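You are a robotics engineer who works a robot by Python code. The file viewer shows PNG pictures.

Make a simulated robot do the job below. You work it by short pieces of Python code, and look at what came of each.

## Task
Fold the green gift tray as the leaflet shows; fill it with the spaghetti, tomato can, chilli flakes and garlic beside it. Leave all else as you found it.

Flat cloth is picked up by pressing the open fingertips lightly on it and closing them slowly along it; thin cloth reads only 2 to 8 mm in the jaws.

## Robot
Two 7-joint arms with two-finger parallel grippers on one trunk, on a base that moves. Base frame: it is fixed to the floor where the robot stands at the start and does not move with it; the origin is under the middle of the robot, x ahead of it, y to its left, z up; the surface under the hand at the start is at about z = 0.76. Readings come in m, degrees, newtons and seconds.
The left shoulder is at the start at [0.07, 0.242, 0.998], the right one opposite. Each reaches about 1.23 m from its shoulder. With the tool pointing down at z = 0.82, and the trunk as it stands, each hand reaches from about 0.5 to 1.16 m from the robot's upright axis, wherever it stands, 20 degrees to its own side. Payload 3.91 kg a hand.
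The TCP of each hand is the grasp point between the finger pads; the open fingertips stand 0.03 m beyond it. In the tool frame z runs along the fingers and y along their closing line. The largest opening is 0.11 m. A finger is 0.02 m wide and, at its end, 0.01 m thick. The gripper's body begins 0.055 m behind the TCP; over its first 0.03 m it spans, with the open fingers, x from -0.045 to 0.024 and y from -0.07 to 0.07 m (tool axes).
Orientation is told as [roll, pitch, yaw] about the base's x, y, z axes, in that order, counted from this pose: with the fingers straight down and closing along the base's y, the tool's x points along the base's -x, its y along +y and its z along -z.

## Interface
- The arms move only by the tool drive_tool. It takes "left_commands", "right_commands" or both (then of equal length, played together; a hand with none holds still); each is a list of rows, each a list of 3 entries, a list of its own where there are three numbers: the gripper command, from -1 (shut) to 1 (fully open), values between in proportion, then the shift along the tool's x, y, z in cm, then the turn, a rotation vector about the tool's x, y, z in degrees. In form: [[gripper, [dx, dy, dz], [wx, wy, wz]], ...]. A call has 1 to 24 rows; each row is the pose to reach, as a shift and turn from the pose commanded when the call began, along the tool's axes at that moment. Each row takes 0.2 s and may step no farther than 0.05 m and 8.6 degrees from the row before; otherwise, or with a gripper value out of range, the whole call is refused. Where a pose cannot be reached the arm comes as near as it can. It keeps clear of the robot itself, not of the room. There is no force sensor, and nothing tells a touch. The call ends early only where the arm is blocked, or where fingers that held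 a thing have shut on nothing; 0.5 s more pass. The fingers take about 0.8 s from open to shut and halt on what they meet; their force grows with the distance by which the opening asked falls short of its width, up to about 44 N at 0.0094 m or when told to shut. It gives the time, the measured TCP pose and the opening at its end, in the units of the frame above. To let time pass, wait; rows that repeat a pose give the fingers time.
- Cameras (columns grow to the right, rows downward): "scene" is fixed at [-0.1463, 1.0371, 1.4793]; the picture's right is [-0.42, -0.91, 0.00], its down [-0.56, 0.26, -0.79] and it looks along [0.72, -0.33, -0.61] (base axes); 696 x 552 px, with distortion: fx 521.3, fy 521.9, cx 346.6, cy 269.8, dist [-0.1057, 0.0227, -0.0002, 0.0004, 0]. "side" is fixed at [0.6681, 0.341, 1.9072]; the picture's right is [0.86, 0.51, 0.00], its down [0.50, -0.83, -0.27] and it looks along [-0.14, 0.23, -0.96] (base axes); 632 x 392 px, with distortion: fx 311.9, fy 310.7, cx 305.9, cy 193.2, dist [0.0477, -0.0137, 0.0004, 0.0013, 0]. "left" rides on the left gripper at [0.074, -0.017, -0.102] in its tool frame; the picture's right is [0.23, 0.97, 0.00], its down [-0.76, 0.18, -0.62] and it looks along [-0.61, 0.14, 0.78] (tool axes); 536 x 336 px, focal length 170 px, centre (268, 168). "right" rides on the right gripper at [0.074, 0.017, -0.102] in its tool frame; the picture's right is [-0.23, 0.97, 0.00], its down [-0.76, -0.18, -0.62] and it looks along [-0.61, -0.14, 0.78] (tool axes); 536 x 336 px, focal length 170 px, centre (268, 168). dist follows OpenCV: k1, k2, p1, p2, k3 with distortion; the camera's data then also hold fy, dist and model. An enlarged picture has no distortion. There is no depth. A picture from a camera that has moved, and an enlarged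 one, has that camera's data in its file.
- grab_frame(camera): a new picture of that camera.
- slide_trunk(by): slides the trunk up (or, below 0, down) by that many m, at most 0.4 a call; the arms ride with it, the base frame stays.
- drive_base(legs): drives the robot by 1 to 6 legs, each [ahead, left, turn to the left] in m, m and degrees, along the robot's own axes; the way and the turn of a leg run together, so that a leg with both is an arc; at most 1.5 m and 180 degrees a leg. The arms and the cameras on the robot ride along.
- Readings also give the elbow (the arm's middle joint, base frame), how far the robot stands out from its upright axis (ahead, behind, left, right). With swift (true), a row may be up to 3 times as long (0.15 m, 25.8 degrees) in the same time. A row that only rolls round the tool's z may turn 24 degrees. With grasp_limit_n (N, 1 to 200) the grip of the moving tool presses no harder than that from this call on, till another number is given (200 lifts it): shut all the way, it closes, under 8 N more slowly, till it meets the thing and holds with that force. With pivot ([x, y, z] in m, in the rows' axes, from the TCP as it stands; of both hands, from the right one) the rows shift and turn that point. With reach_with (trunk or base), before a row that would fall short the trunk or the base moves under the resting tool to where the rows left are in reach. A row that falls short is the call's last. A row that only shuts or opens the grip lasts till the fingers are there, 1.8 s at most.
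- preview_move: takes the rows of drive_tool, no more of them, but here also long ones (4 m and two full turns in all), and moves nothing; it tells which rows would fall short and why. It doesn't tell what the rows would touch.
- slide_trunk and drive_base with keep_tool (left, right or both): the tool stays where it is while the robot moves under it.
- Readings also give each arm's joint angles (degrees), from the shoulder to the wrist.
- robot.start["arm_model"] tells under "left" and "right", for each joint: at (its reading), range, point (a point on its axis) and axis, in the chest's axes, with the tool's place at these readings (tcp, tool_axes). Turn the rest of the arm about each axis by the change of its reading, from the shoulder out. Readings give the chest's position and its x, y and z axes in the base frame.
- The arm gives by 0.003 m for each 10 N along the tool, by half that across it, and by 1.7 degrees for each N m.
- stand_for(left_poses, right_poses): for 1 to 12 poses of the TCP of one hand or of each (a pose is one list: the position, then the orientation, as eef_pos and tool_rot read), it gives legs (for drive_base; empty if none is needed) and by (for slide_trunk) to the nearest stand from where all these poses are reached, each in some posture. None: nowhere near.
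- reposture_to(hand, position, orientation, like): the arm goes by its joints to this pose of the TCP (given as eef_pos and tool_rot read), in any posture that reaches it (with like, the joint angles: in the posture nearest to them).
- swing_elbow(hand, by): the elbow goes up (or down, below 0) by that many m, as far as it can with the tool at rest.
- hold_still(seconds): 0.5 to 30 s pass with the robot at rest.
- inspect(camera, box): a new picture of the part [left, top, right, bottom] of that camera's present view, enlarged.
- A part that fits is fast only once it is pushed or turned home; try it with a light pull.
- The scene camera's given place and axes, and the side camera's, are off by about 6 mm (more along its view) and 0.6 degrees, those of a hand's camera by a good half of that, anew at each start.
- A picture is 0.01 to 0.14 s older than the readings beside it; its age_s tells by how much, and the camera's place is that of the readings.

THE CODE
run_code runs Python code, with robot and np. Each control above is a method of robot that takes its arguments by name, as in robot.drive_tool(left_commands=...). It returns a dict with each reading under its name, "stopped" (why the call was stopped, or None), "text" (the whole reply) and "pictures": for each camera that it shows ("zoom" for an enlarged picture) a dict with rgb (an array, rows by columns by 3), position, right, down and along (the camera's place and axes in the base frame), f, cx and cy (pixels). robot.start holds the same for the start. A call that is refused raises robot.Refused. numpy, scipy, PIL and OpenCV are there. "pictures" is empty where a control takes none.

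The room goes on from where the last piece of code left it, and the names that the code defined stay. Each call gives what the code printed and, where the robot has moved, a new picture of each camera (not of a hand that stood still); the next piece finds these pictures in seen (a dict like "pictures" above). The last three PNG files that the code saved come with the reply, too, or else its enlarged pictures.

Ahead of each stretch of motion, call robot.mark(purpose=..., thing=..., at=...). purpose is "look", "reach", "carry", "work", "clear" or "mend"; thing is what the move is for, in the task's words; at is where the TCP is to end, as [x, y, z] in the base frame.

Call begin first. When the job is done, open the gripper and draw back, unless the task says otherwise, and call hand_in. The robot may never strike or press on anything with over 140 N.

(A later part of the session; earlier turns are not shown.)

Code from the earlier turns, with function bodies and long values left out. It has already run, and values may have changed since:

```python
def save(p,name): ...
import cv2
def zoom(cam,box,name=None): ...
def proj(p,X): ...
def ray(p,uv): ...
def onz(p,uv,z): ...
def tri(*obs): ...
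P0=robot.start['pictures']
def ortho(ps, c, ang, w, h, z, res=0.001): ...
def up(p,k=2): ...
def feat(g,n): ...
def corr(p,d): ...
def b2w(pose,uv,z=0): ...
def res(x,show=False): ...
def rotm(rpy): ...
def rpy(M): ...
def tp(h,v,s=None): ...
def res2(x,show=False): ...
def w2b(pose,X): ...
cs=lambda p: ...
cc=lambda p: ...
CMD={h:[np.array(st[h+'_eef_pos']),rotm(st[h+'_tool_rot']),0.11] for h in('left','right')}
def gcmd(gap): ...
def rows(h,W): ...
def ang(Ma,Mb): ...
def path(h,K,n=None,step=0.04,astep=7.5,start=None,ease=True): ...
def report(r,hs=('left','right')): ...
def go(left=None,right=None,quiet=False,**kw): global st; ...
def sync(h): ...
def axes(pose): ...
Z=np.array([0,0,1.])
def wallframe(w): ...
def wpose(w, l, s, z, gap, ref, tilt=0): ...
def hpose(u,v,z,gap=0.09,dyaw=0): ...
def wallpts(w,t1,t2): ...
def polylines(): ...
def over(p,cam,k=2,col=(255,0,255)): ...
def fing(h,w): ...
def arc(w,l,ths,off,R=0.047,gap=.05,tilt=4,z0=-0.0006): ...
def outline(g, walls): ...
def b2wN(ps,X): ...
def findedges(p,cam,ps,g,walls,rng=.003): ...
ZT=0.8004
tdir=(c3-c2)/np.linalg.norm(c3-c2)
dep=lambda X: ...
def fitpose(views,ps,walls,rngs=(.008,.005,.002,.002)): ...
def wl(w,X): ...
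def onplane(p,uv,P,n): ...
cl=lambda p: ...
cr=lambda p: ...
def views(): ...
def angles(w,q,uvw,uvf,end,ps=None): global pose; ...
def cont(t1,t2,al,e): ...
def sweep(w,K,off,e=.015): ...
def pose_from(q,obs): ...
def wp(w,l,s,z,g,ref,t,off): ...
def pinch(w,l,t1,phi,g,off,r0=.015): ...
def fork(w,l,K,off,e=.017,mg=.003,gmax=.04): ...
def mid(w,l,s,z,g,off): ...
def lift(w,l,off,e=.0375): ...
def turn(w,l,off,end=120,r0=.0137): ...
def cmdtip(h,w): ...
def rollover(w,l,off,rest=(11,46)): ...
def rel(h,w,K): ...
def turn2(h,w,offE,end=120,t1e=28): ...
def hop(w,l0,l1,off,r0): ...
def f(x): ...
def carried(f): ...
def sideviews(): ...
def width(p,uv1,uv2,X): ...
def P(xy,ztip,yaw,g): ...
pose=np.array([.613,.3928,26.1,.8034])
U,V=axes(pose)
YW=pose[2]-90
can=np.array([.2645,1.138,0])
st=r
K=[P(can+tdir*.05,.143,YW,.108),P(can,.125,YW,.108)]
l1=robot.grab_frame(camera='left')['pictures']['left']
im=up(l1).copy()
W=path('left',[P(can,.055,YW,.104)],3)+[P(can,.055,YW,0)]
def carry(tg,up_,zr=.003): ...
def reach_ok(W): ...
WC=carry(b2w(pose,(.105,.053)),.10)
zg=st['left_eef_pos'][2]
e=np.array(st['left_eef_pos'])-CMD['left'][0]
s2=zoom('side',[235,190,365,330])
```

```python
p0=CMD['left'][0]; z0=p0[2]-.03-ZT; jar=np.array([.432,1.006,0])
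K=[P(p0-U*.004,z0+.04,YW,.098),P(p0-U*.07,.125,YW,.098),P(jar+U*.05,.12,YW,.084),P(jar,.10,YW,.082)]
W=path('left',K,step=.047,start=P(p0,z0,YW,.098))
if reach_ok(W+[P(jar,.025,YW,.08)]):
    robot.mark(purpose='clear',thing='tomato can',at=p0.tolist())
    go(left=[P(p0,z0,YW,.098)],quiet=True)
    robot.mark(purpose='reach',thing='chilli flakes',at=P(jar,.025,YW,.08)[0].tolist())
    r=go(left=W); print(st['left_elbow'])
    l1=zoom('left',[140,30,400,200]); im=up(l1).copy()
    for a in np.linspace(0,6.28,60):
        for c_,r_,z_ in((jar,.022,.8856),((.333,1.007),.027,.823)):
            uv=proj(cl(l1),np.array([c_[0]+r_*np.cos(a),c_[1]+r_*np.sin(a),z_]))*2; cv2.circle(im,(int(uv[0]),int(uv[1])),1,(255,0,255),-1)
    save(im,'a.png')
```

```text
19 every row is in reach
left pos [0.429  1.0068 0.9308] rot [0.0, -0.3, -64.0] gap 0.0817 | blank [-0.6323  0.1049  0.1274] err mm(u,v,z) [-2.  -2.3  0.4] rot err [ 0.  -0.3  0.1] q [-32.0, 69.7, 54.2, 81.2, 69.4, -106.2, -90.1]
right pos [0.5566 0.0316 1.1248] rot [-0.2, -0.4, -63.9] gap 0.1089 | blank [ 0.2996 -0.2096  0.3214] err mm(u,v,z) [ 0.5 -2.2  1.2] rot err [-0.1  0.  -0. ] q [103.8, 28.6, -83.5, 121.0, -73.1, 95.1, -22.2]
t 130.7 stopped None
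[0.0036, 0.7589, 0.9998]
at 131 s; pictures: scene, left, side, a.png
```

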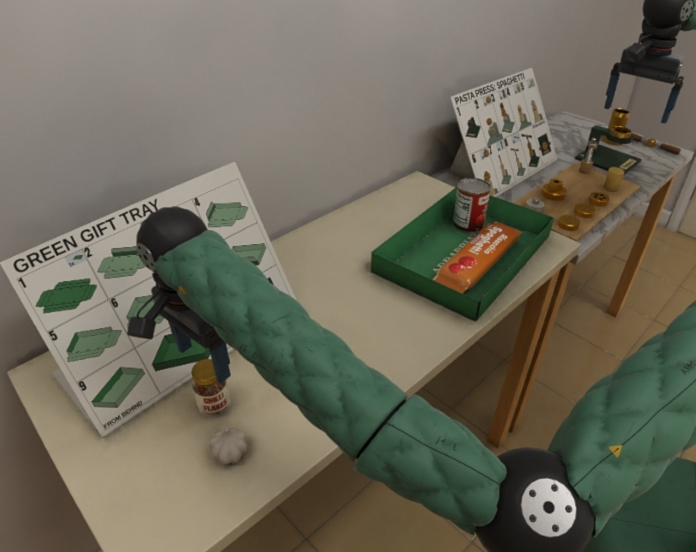

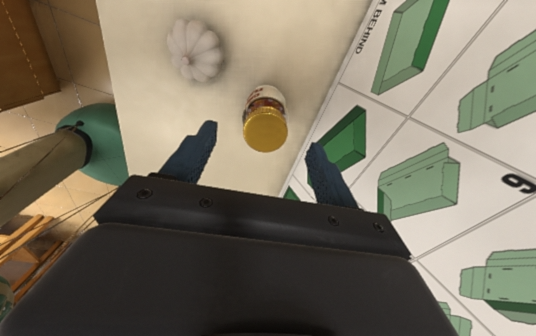

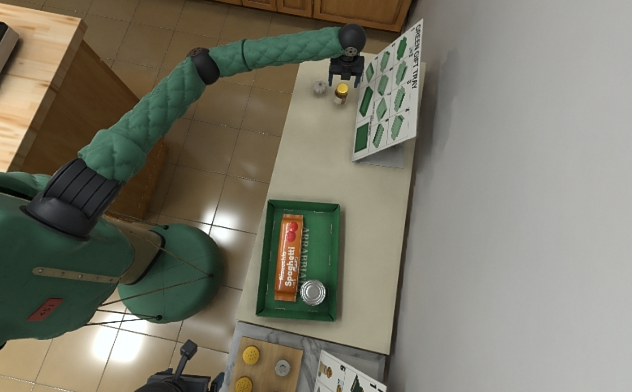

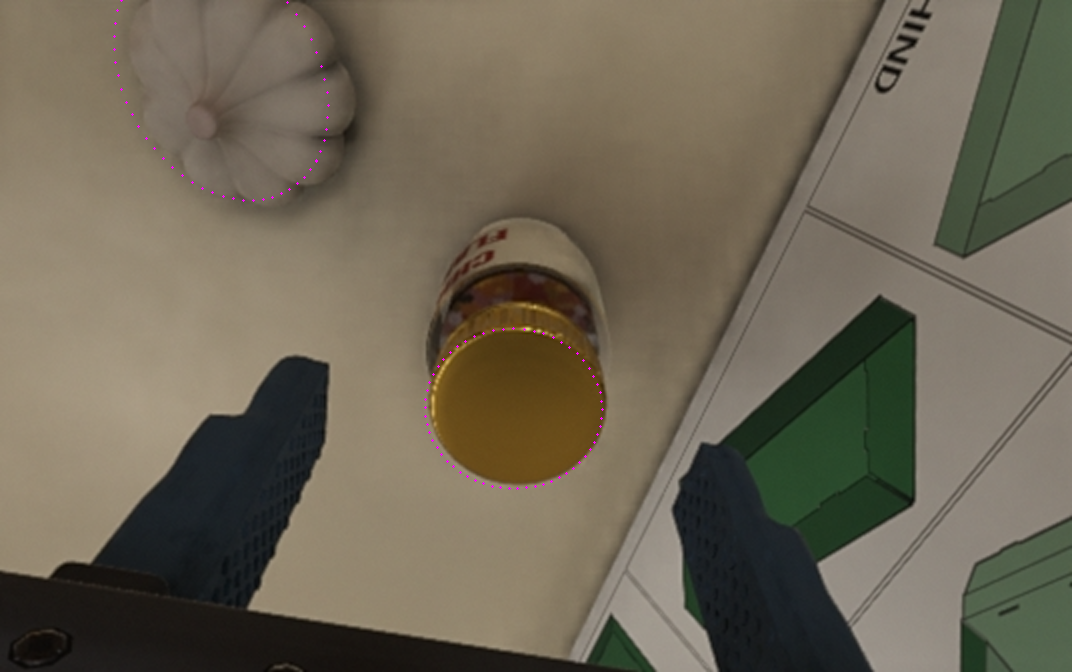

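```python
j2=jar+V*.0025+U*.0012
W=path('left',[P(j2,.026,YW,.076)],3)+[P(j2,.026,YW,0)]
r=go(left=W,grasp_limit_n=16)
zg=st['left_eef_pos'][2]
WC=carry(b2w(pose,(-.008,.054)),.085,.002)
if .045<st['left_finger_gap']<.06 and reach_ok(WC):
    robot.mark(purpose='carry',thing='chilli flakes',at=WC[-1][0].tolist())
    r=go(left=WC); print('above pick height',st['left_eef_pos'][2]-zg)
s1=zoom('scene',[370,130,590,330]);save(s1,'a.png')
```

```text
left pos [0.4339 1.0071 0.8584] rot [-0.2, -0.2, -64.0] gap 0.0508 | blank [-0.6305  0.1094  0.055 ] err mm(u,v,z) [-1.4 -0.3  2. ] rot err [ 0.2 -0.2  0.1] q [-32.0, 68.2, 48.0, 80.1, 69.3, -99.6, -89.8]
right pos [0.556  0.0334 1.1245] rot [-0.2, -0.4, -63.9] gap 0.1089 | blank [ 0.2977 -0.2093  0.3211] err mm(u,v,z) [-1.4 -2.   0.9] rot err [-0.1  0.  -0. ] q [103.9, 28.6, -83.5, 121.0, -73.1, 95.1, -22.2]
t 134.9 stopped None
20 every row is in reach
left pos [0.6579 0.4249 0.8589] rot [0.0, -0.1, -63.8] gap 0.0508 | blank [-0.0091  0.0544  0.0555] err mm(u,v,z) [-1.1  0.4  1. ] rot err [-0.  -0.1 -0.1] q [-51.4, 119.3, 31.1, 116.5, 96.1, -60.7, -19.0]
right pos [0.556  0.0332 1.1244] rot [-0.2, -0.4, -63.9] gap 0.1089 | blank [ 0.2979 -0.2094  0.321 ] err mm(u,v,z) [-1.2 -2.1  0.8] rot err [-0.1  0.  -0. ] q [104.1, 28.3, -83.4, 121.1, -72.9, 95.2, -21.8]
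t 139.9 stopped None
above pick height 0.0004999999999999449
at 140 s; pictures: scene, left, side, a.png
```

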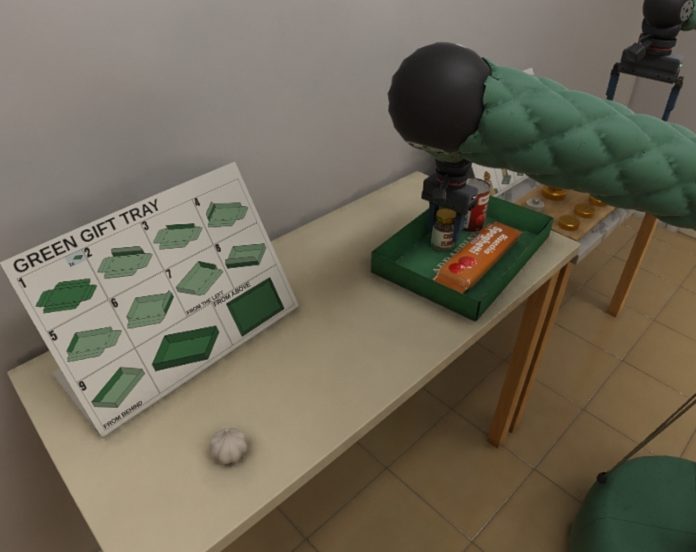

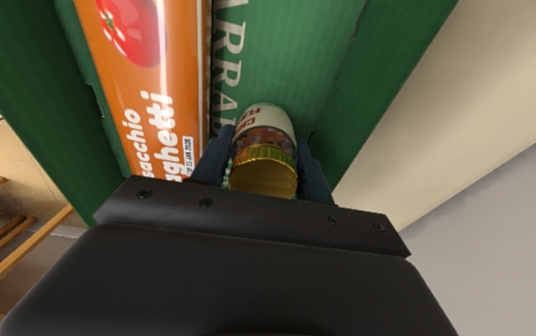

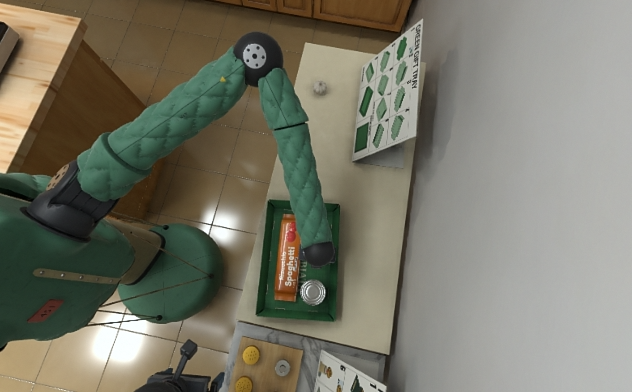

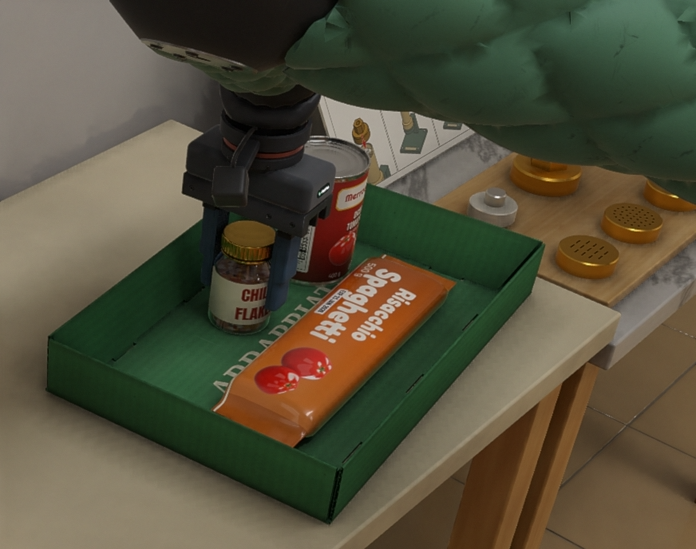

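```python
p0=CMD['left'][0]; z0=p0[2]-.03-ZT; gar=np.array([.3375,1.009,0])+V*.0012+U*.0015
K=[P(p0-U*.002,z0+.04,YW,.07),P(p0-U*.05,.11,YW,.072),P(gar+U*.05,.095,YW,.082),P(gar,.07,YW,.082)]
W=path('left',K,step=.047,start=P(p0,z0,YW,.07))
if reach_ok(W+[P(gar,.006,YW,.08)]):
    robot.mark(purpose='clear',thing='chilli flakes',at=p0.tolist())
    go(left=[P(p0,z0,YW,.07)],quiet=True)
    robot.mark(purpose='reach',thing='garlic',at=P(gar,.006,YW,.08)[0].tolist())
    r=go(left=W); print(st['left_elbow'])
    l1=zoom('left',[160,50,380,190]); im=up(l1).copy()
    for a in np.linspace(0,6.28,60):
        uv=proj(cl(l1),np.array([.3375+.028*np.cos(a),1.009+.028*np.sin(a),.823]))*2; cv2.circle(im,(int(uv[0]),int(uv[1])),1,(255,0,255),-1)
    save(im,'a.png')
```

```text
18 every row is in reach
left pos [0.3403 1.0095 0.9015] rot [0.3, -0.3, -64.0] gap 0.082 | blank [-0.6738  0.0264  0.0981] err mm(u,v,z) [-0.7  1.5  1.1] rot err [-0.3 -0.3  0.1] q [-43.0, 62.1, 65.2, 87.0, 68.2, -105.6, -93.4]
right pos [0.5559 0.0334 1.1245] rot [-0.2, -0.4, -63.9] gap 0.1089 | blank [ 0.2976 -0.2094  0.3211] err mm(u,v,z) [-1.5 -2.1  0.9] rot err [-0.1  0.  -0. ] q [103.8, 28.6, -83.6, 121.0, -73.2, 95.1, -22.3]
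t 145.0 stopped None
[-0.0697, 0.7385, 0.9701]
at 145 s; pictures: scene, left, side, a.png
```

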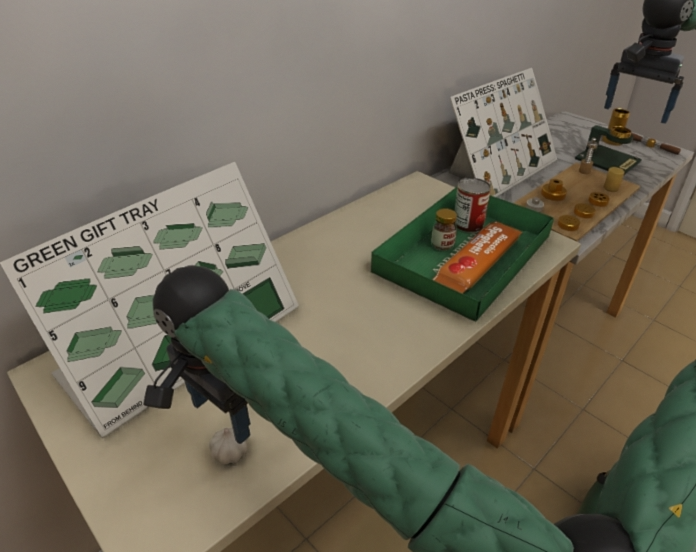

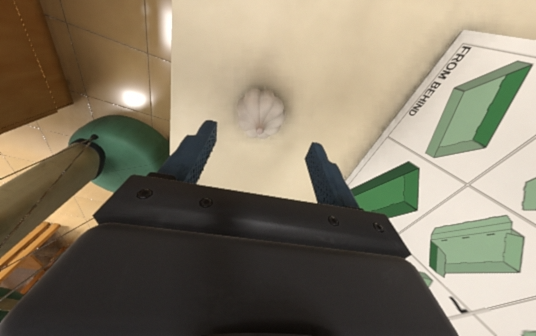

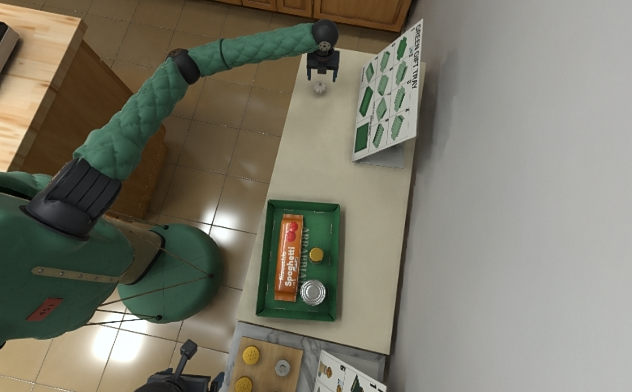

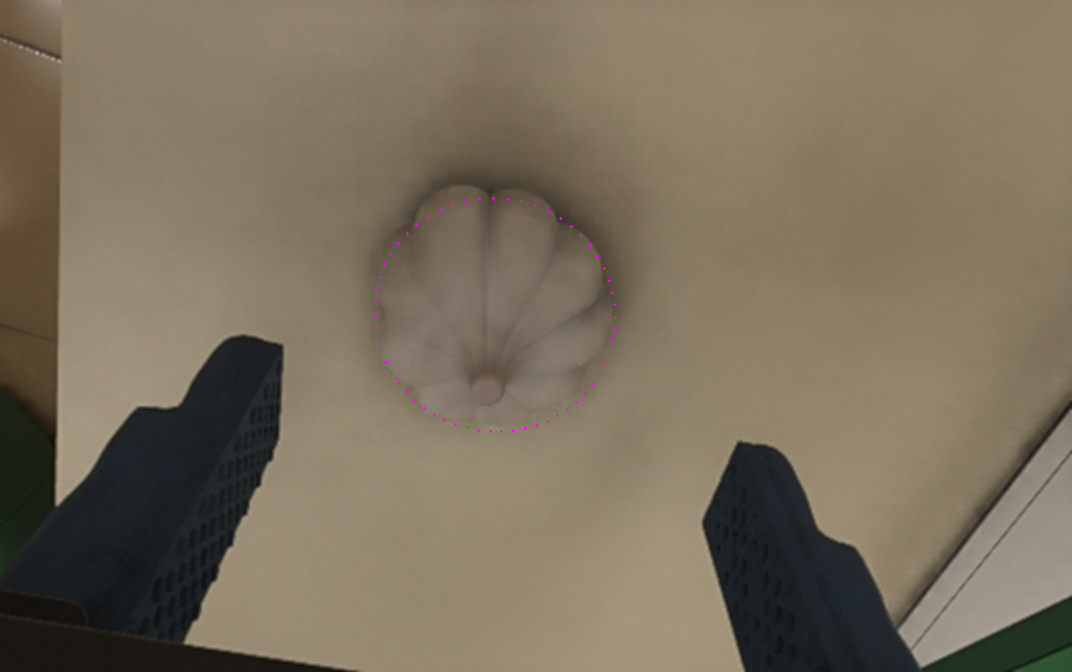

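```python
g2_=np.array([.3368,1.0088,0])
W=path('left',[P(g2_,.006,YW,.076)],3)+[P(g2_,.006,YW,0)]
r=go(left=W,grasp_limit_n=8)
zg=st['left_eef_pos'][2]
WC=carry(b2w(pose,(-.108,.054)),.085,.003)
if .04<st['left_finger_gap']<.065 and reach_ok(WC):
    robot.mark(purpose='carry',thing='garlic',at=WC[-1][0].tolist())
    r=go(left=WC); print('above pick height',st['left_eef_pos'][2]-zg)
s1=zoom('scene',[350,130,590,330]);save(s1,'a.png')
```

```text
left pos [0.3377 1.0099 0.8364] rot [-0.2, 0.0, -64.0] gap 0.0553 | blank [-0.6753  0.0243  0.033 ] err mm(u,v,z) [-0.6  1.3  0. ] rot err [0.2 0.  0.1] q [-42.1, 60.4, 59.6, 85.5, 67.0, -100.7, -94.1]
right pos [0.556  0.0334 1.1244] rot [-0.2, -0.4, -63.9] gap 0.1089 | blank [ 0.2977 -0.2093  0.321 ] err mm(u,v,z) [-1.4 -2.   0.8] rot err [-0.1  0.  -0. ] q [103.8, 28.6, -83.6, 120.9, -73.2, 95.1, -22.3]
t 147.9 stopped None
19 every row is in reach
left pos [0.6149 0.5144 0.8402] rot [0.1, -0.4, -63.8] gap 0.0553 | blank [-0.1084  0.0552  0.0368] err mm(u,v,z) [-0.4  1.2  1.3] rot err [-0.1 -0.4 -0.1] q [-46.5, 106.6, 27.0, 116.9, 90.7, -65.9, -27.0]
right pos [0.556  0.0335 1.1247] rot [-0.2, -0.4, -63.9] gap 0.1089 | blank [ 0.2976 -0.2093  0.3213] err mm(u,v,z) [-1.5 -1.9  1.1] rot err [-0.1  0.  -0. ] q [104.1, 28.3, -83.4, 121.0, -72.9, 95.2, -21.9]
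t 152.3 stopped None
above pick height 0.0037999999999999146
at 152 s; pictures: scene, left, side, a.png
```

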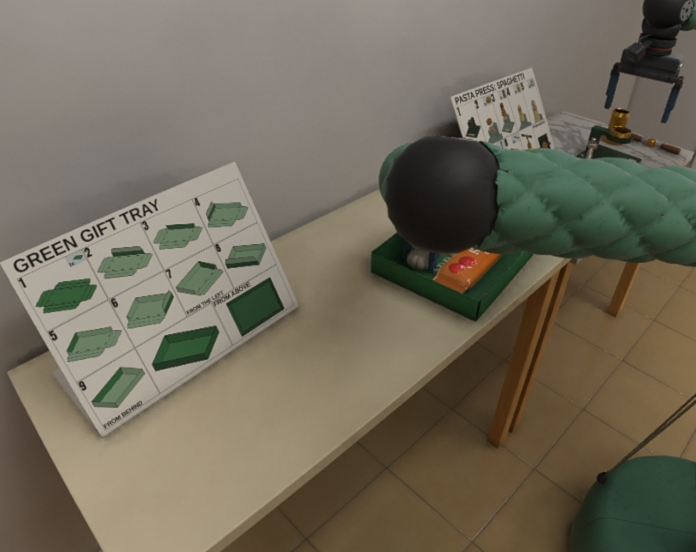

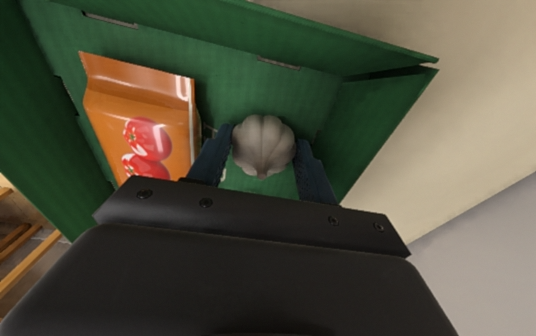

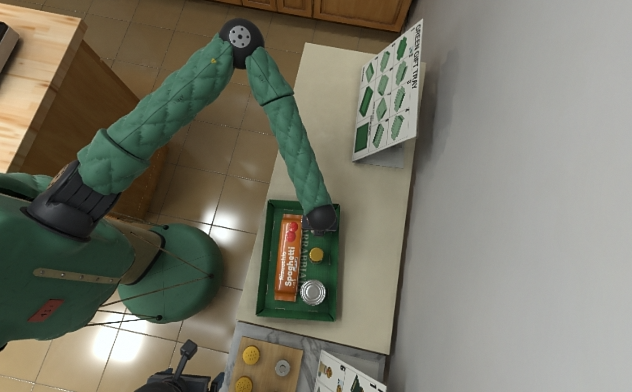

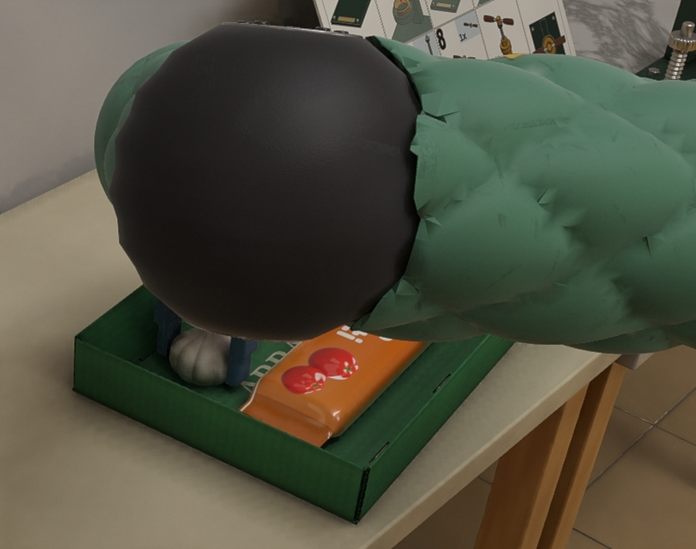

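```python
p0=CMD['left'][0]; z0=p0[2]-.03-ZT
K=[P(p0,z0+.06,YW,.07),P(p0-U*.03,.12,YW,.08),P((.42,.74),.17,YW,.11)]
W=path('left',K,step=.045,start=P(p0,z0,YW,.07))
if reach_ok(W):
    robot.mark(purpose='clear',thing='garlic',at=W[-1][0].tolist())
    r=go(left=[P(p0,z0,YW,.07)]+W)
s2=zoom('side',[235,190,365,330]);save(up(s2),'a.png')
s1=zoom('scene',[360,160,570,330]);save(up(s1),'b.png')
a=robot.grab_frame(camera='scene')['pictures']['scene']['rgb']
save(np.hstack([P0['scene']['rgb'],a]),'c.png')
```

```text
11 every row is in reach
left pos [0.4209 0.7404 1.0022] rot [0.0, -0.3, -64.1] gap 0.1093 | blank [-0.3967 -0.0196  0.1988] err mm(u,v,z) [0.  1.  1.8] rot err [ 0.  -0.3  0.2] q [-39.0, 65.5, 62.1, 117.4, 81.5, -115.8, -58.1]
right pos [0.5565 0.0332 1.1241] rot [-0.3, -0.4, -63.9] gap 0.1089 | blank [ 0.2981 -0.2089  0.3207] err mm(u,v,z) [-1.  -1.6  0.5] rot err [0. 0. 0.] q [103.9, 28.5, -83.6, 120.9, -73.1, 95.1, -22.3]
t 155.6 stopped None
at 156 s; pictures: scene, left, side, a.png, b.png, c.png
```

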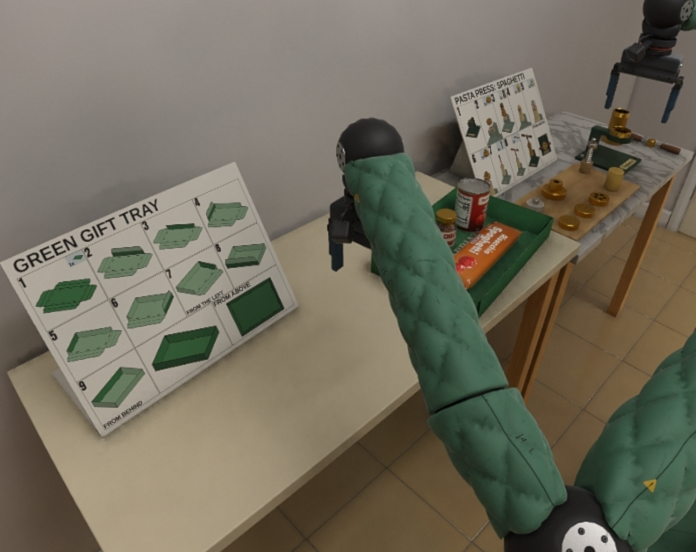

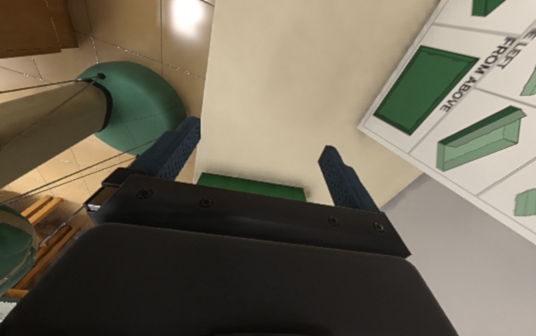

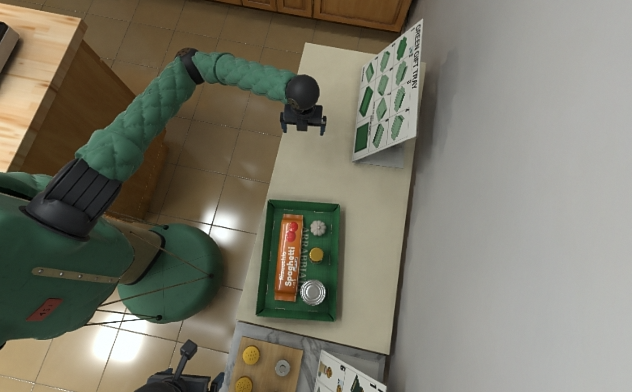

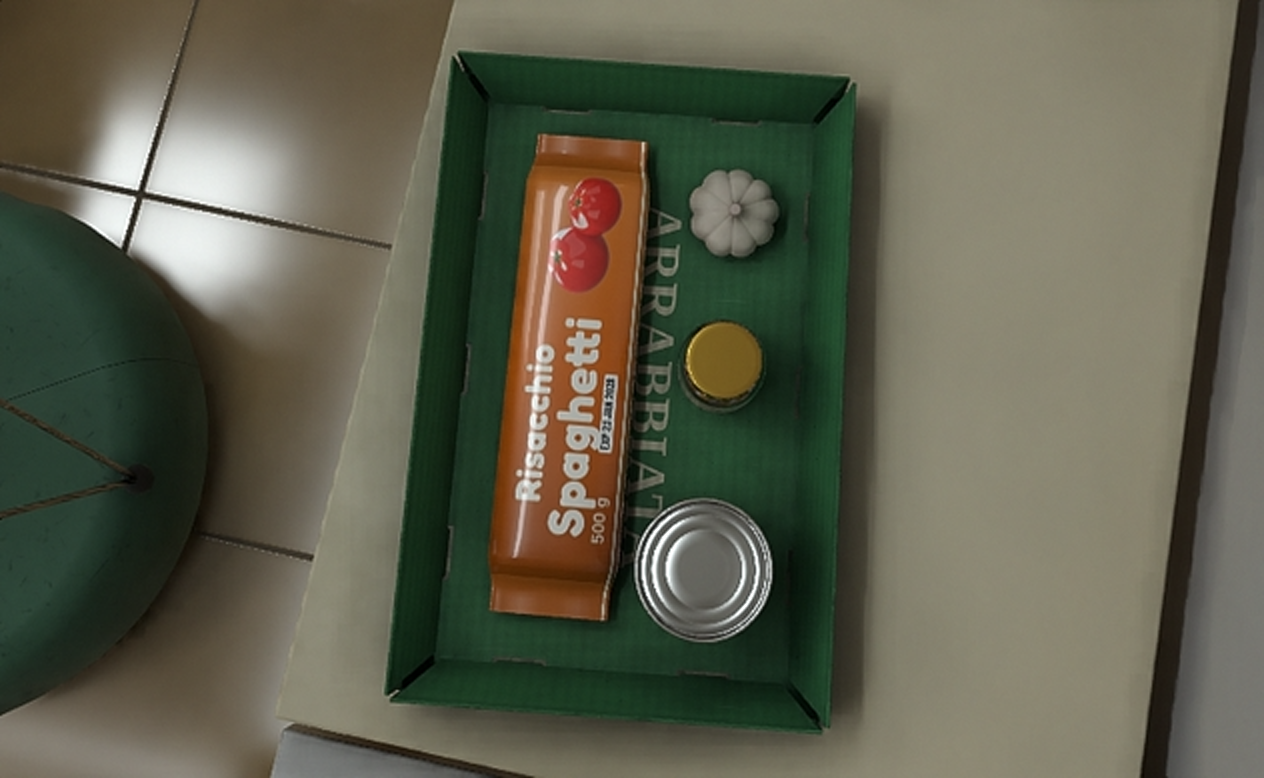

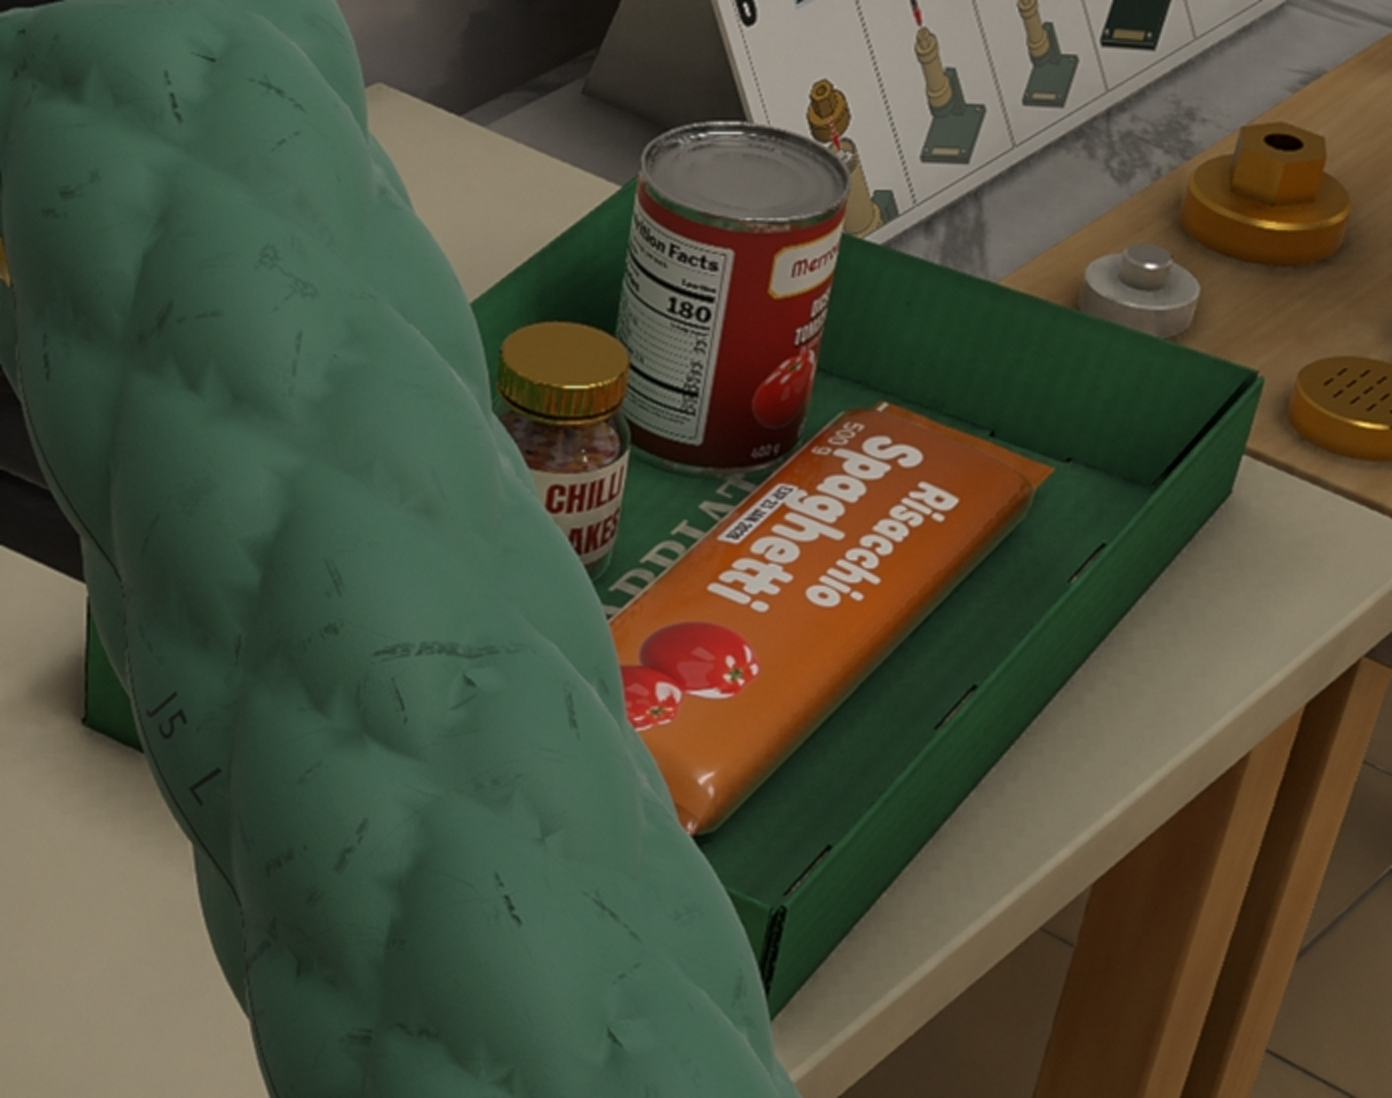

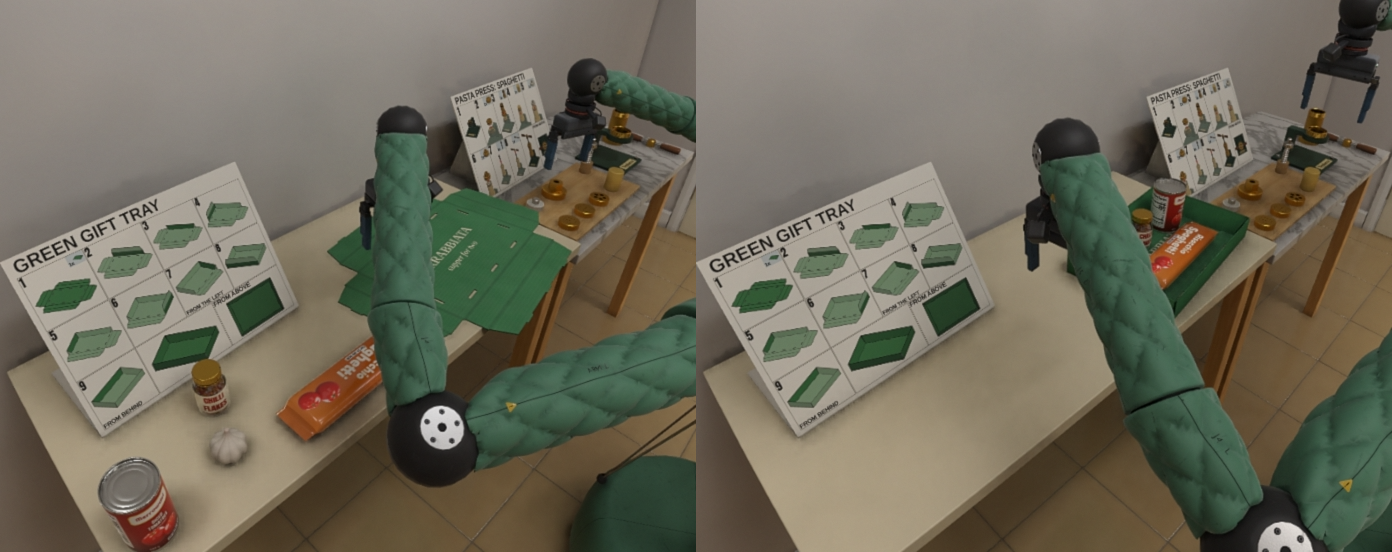

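Request:
hand_in()

```text
Handed in.
```

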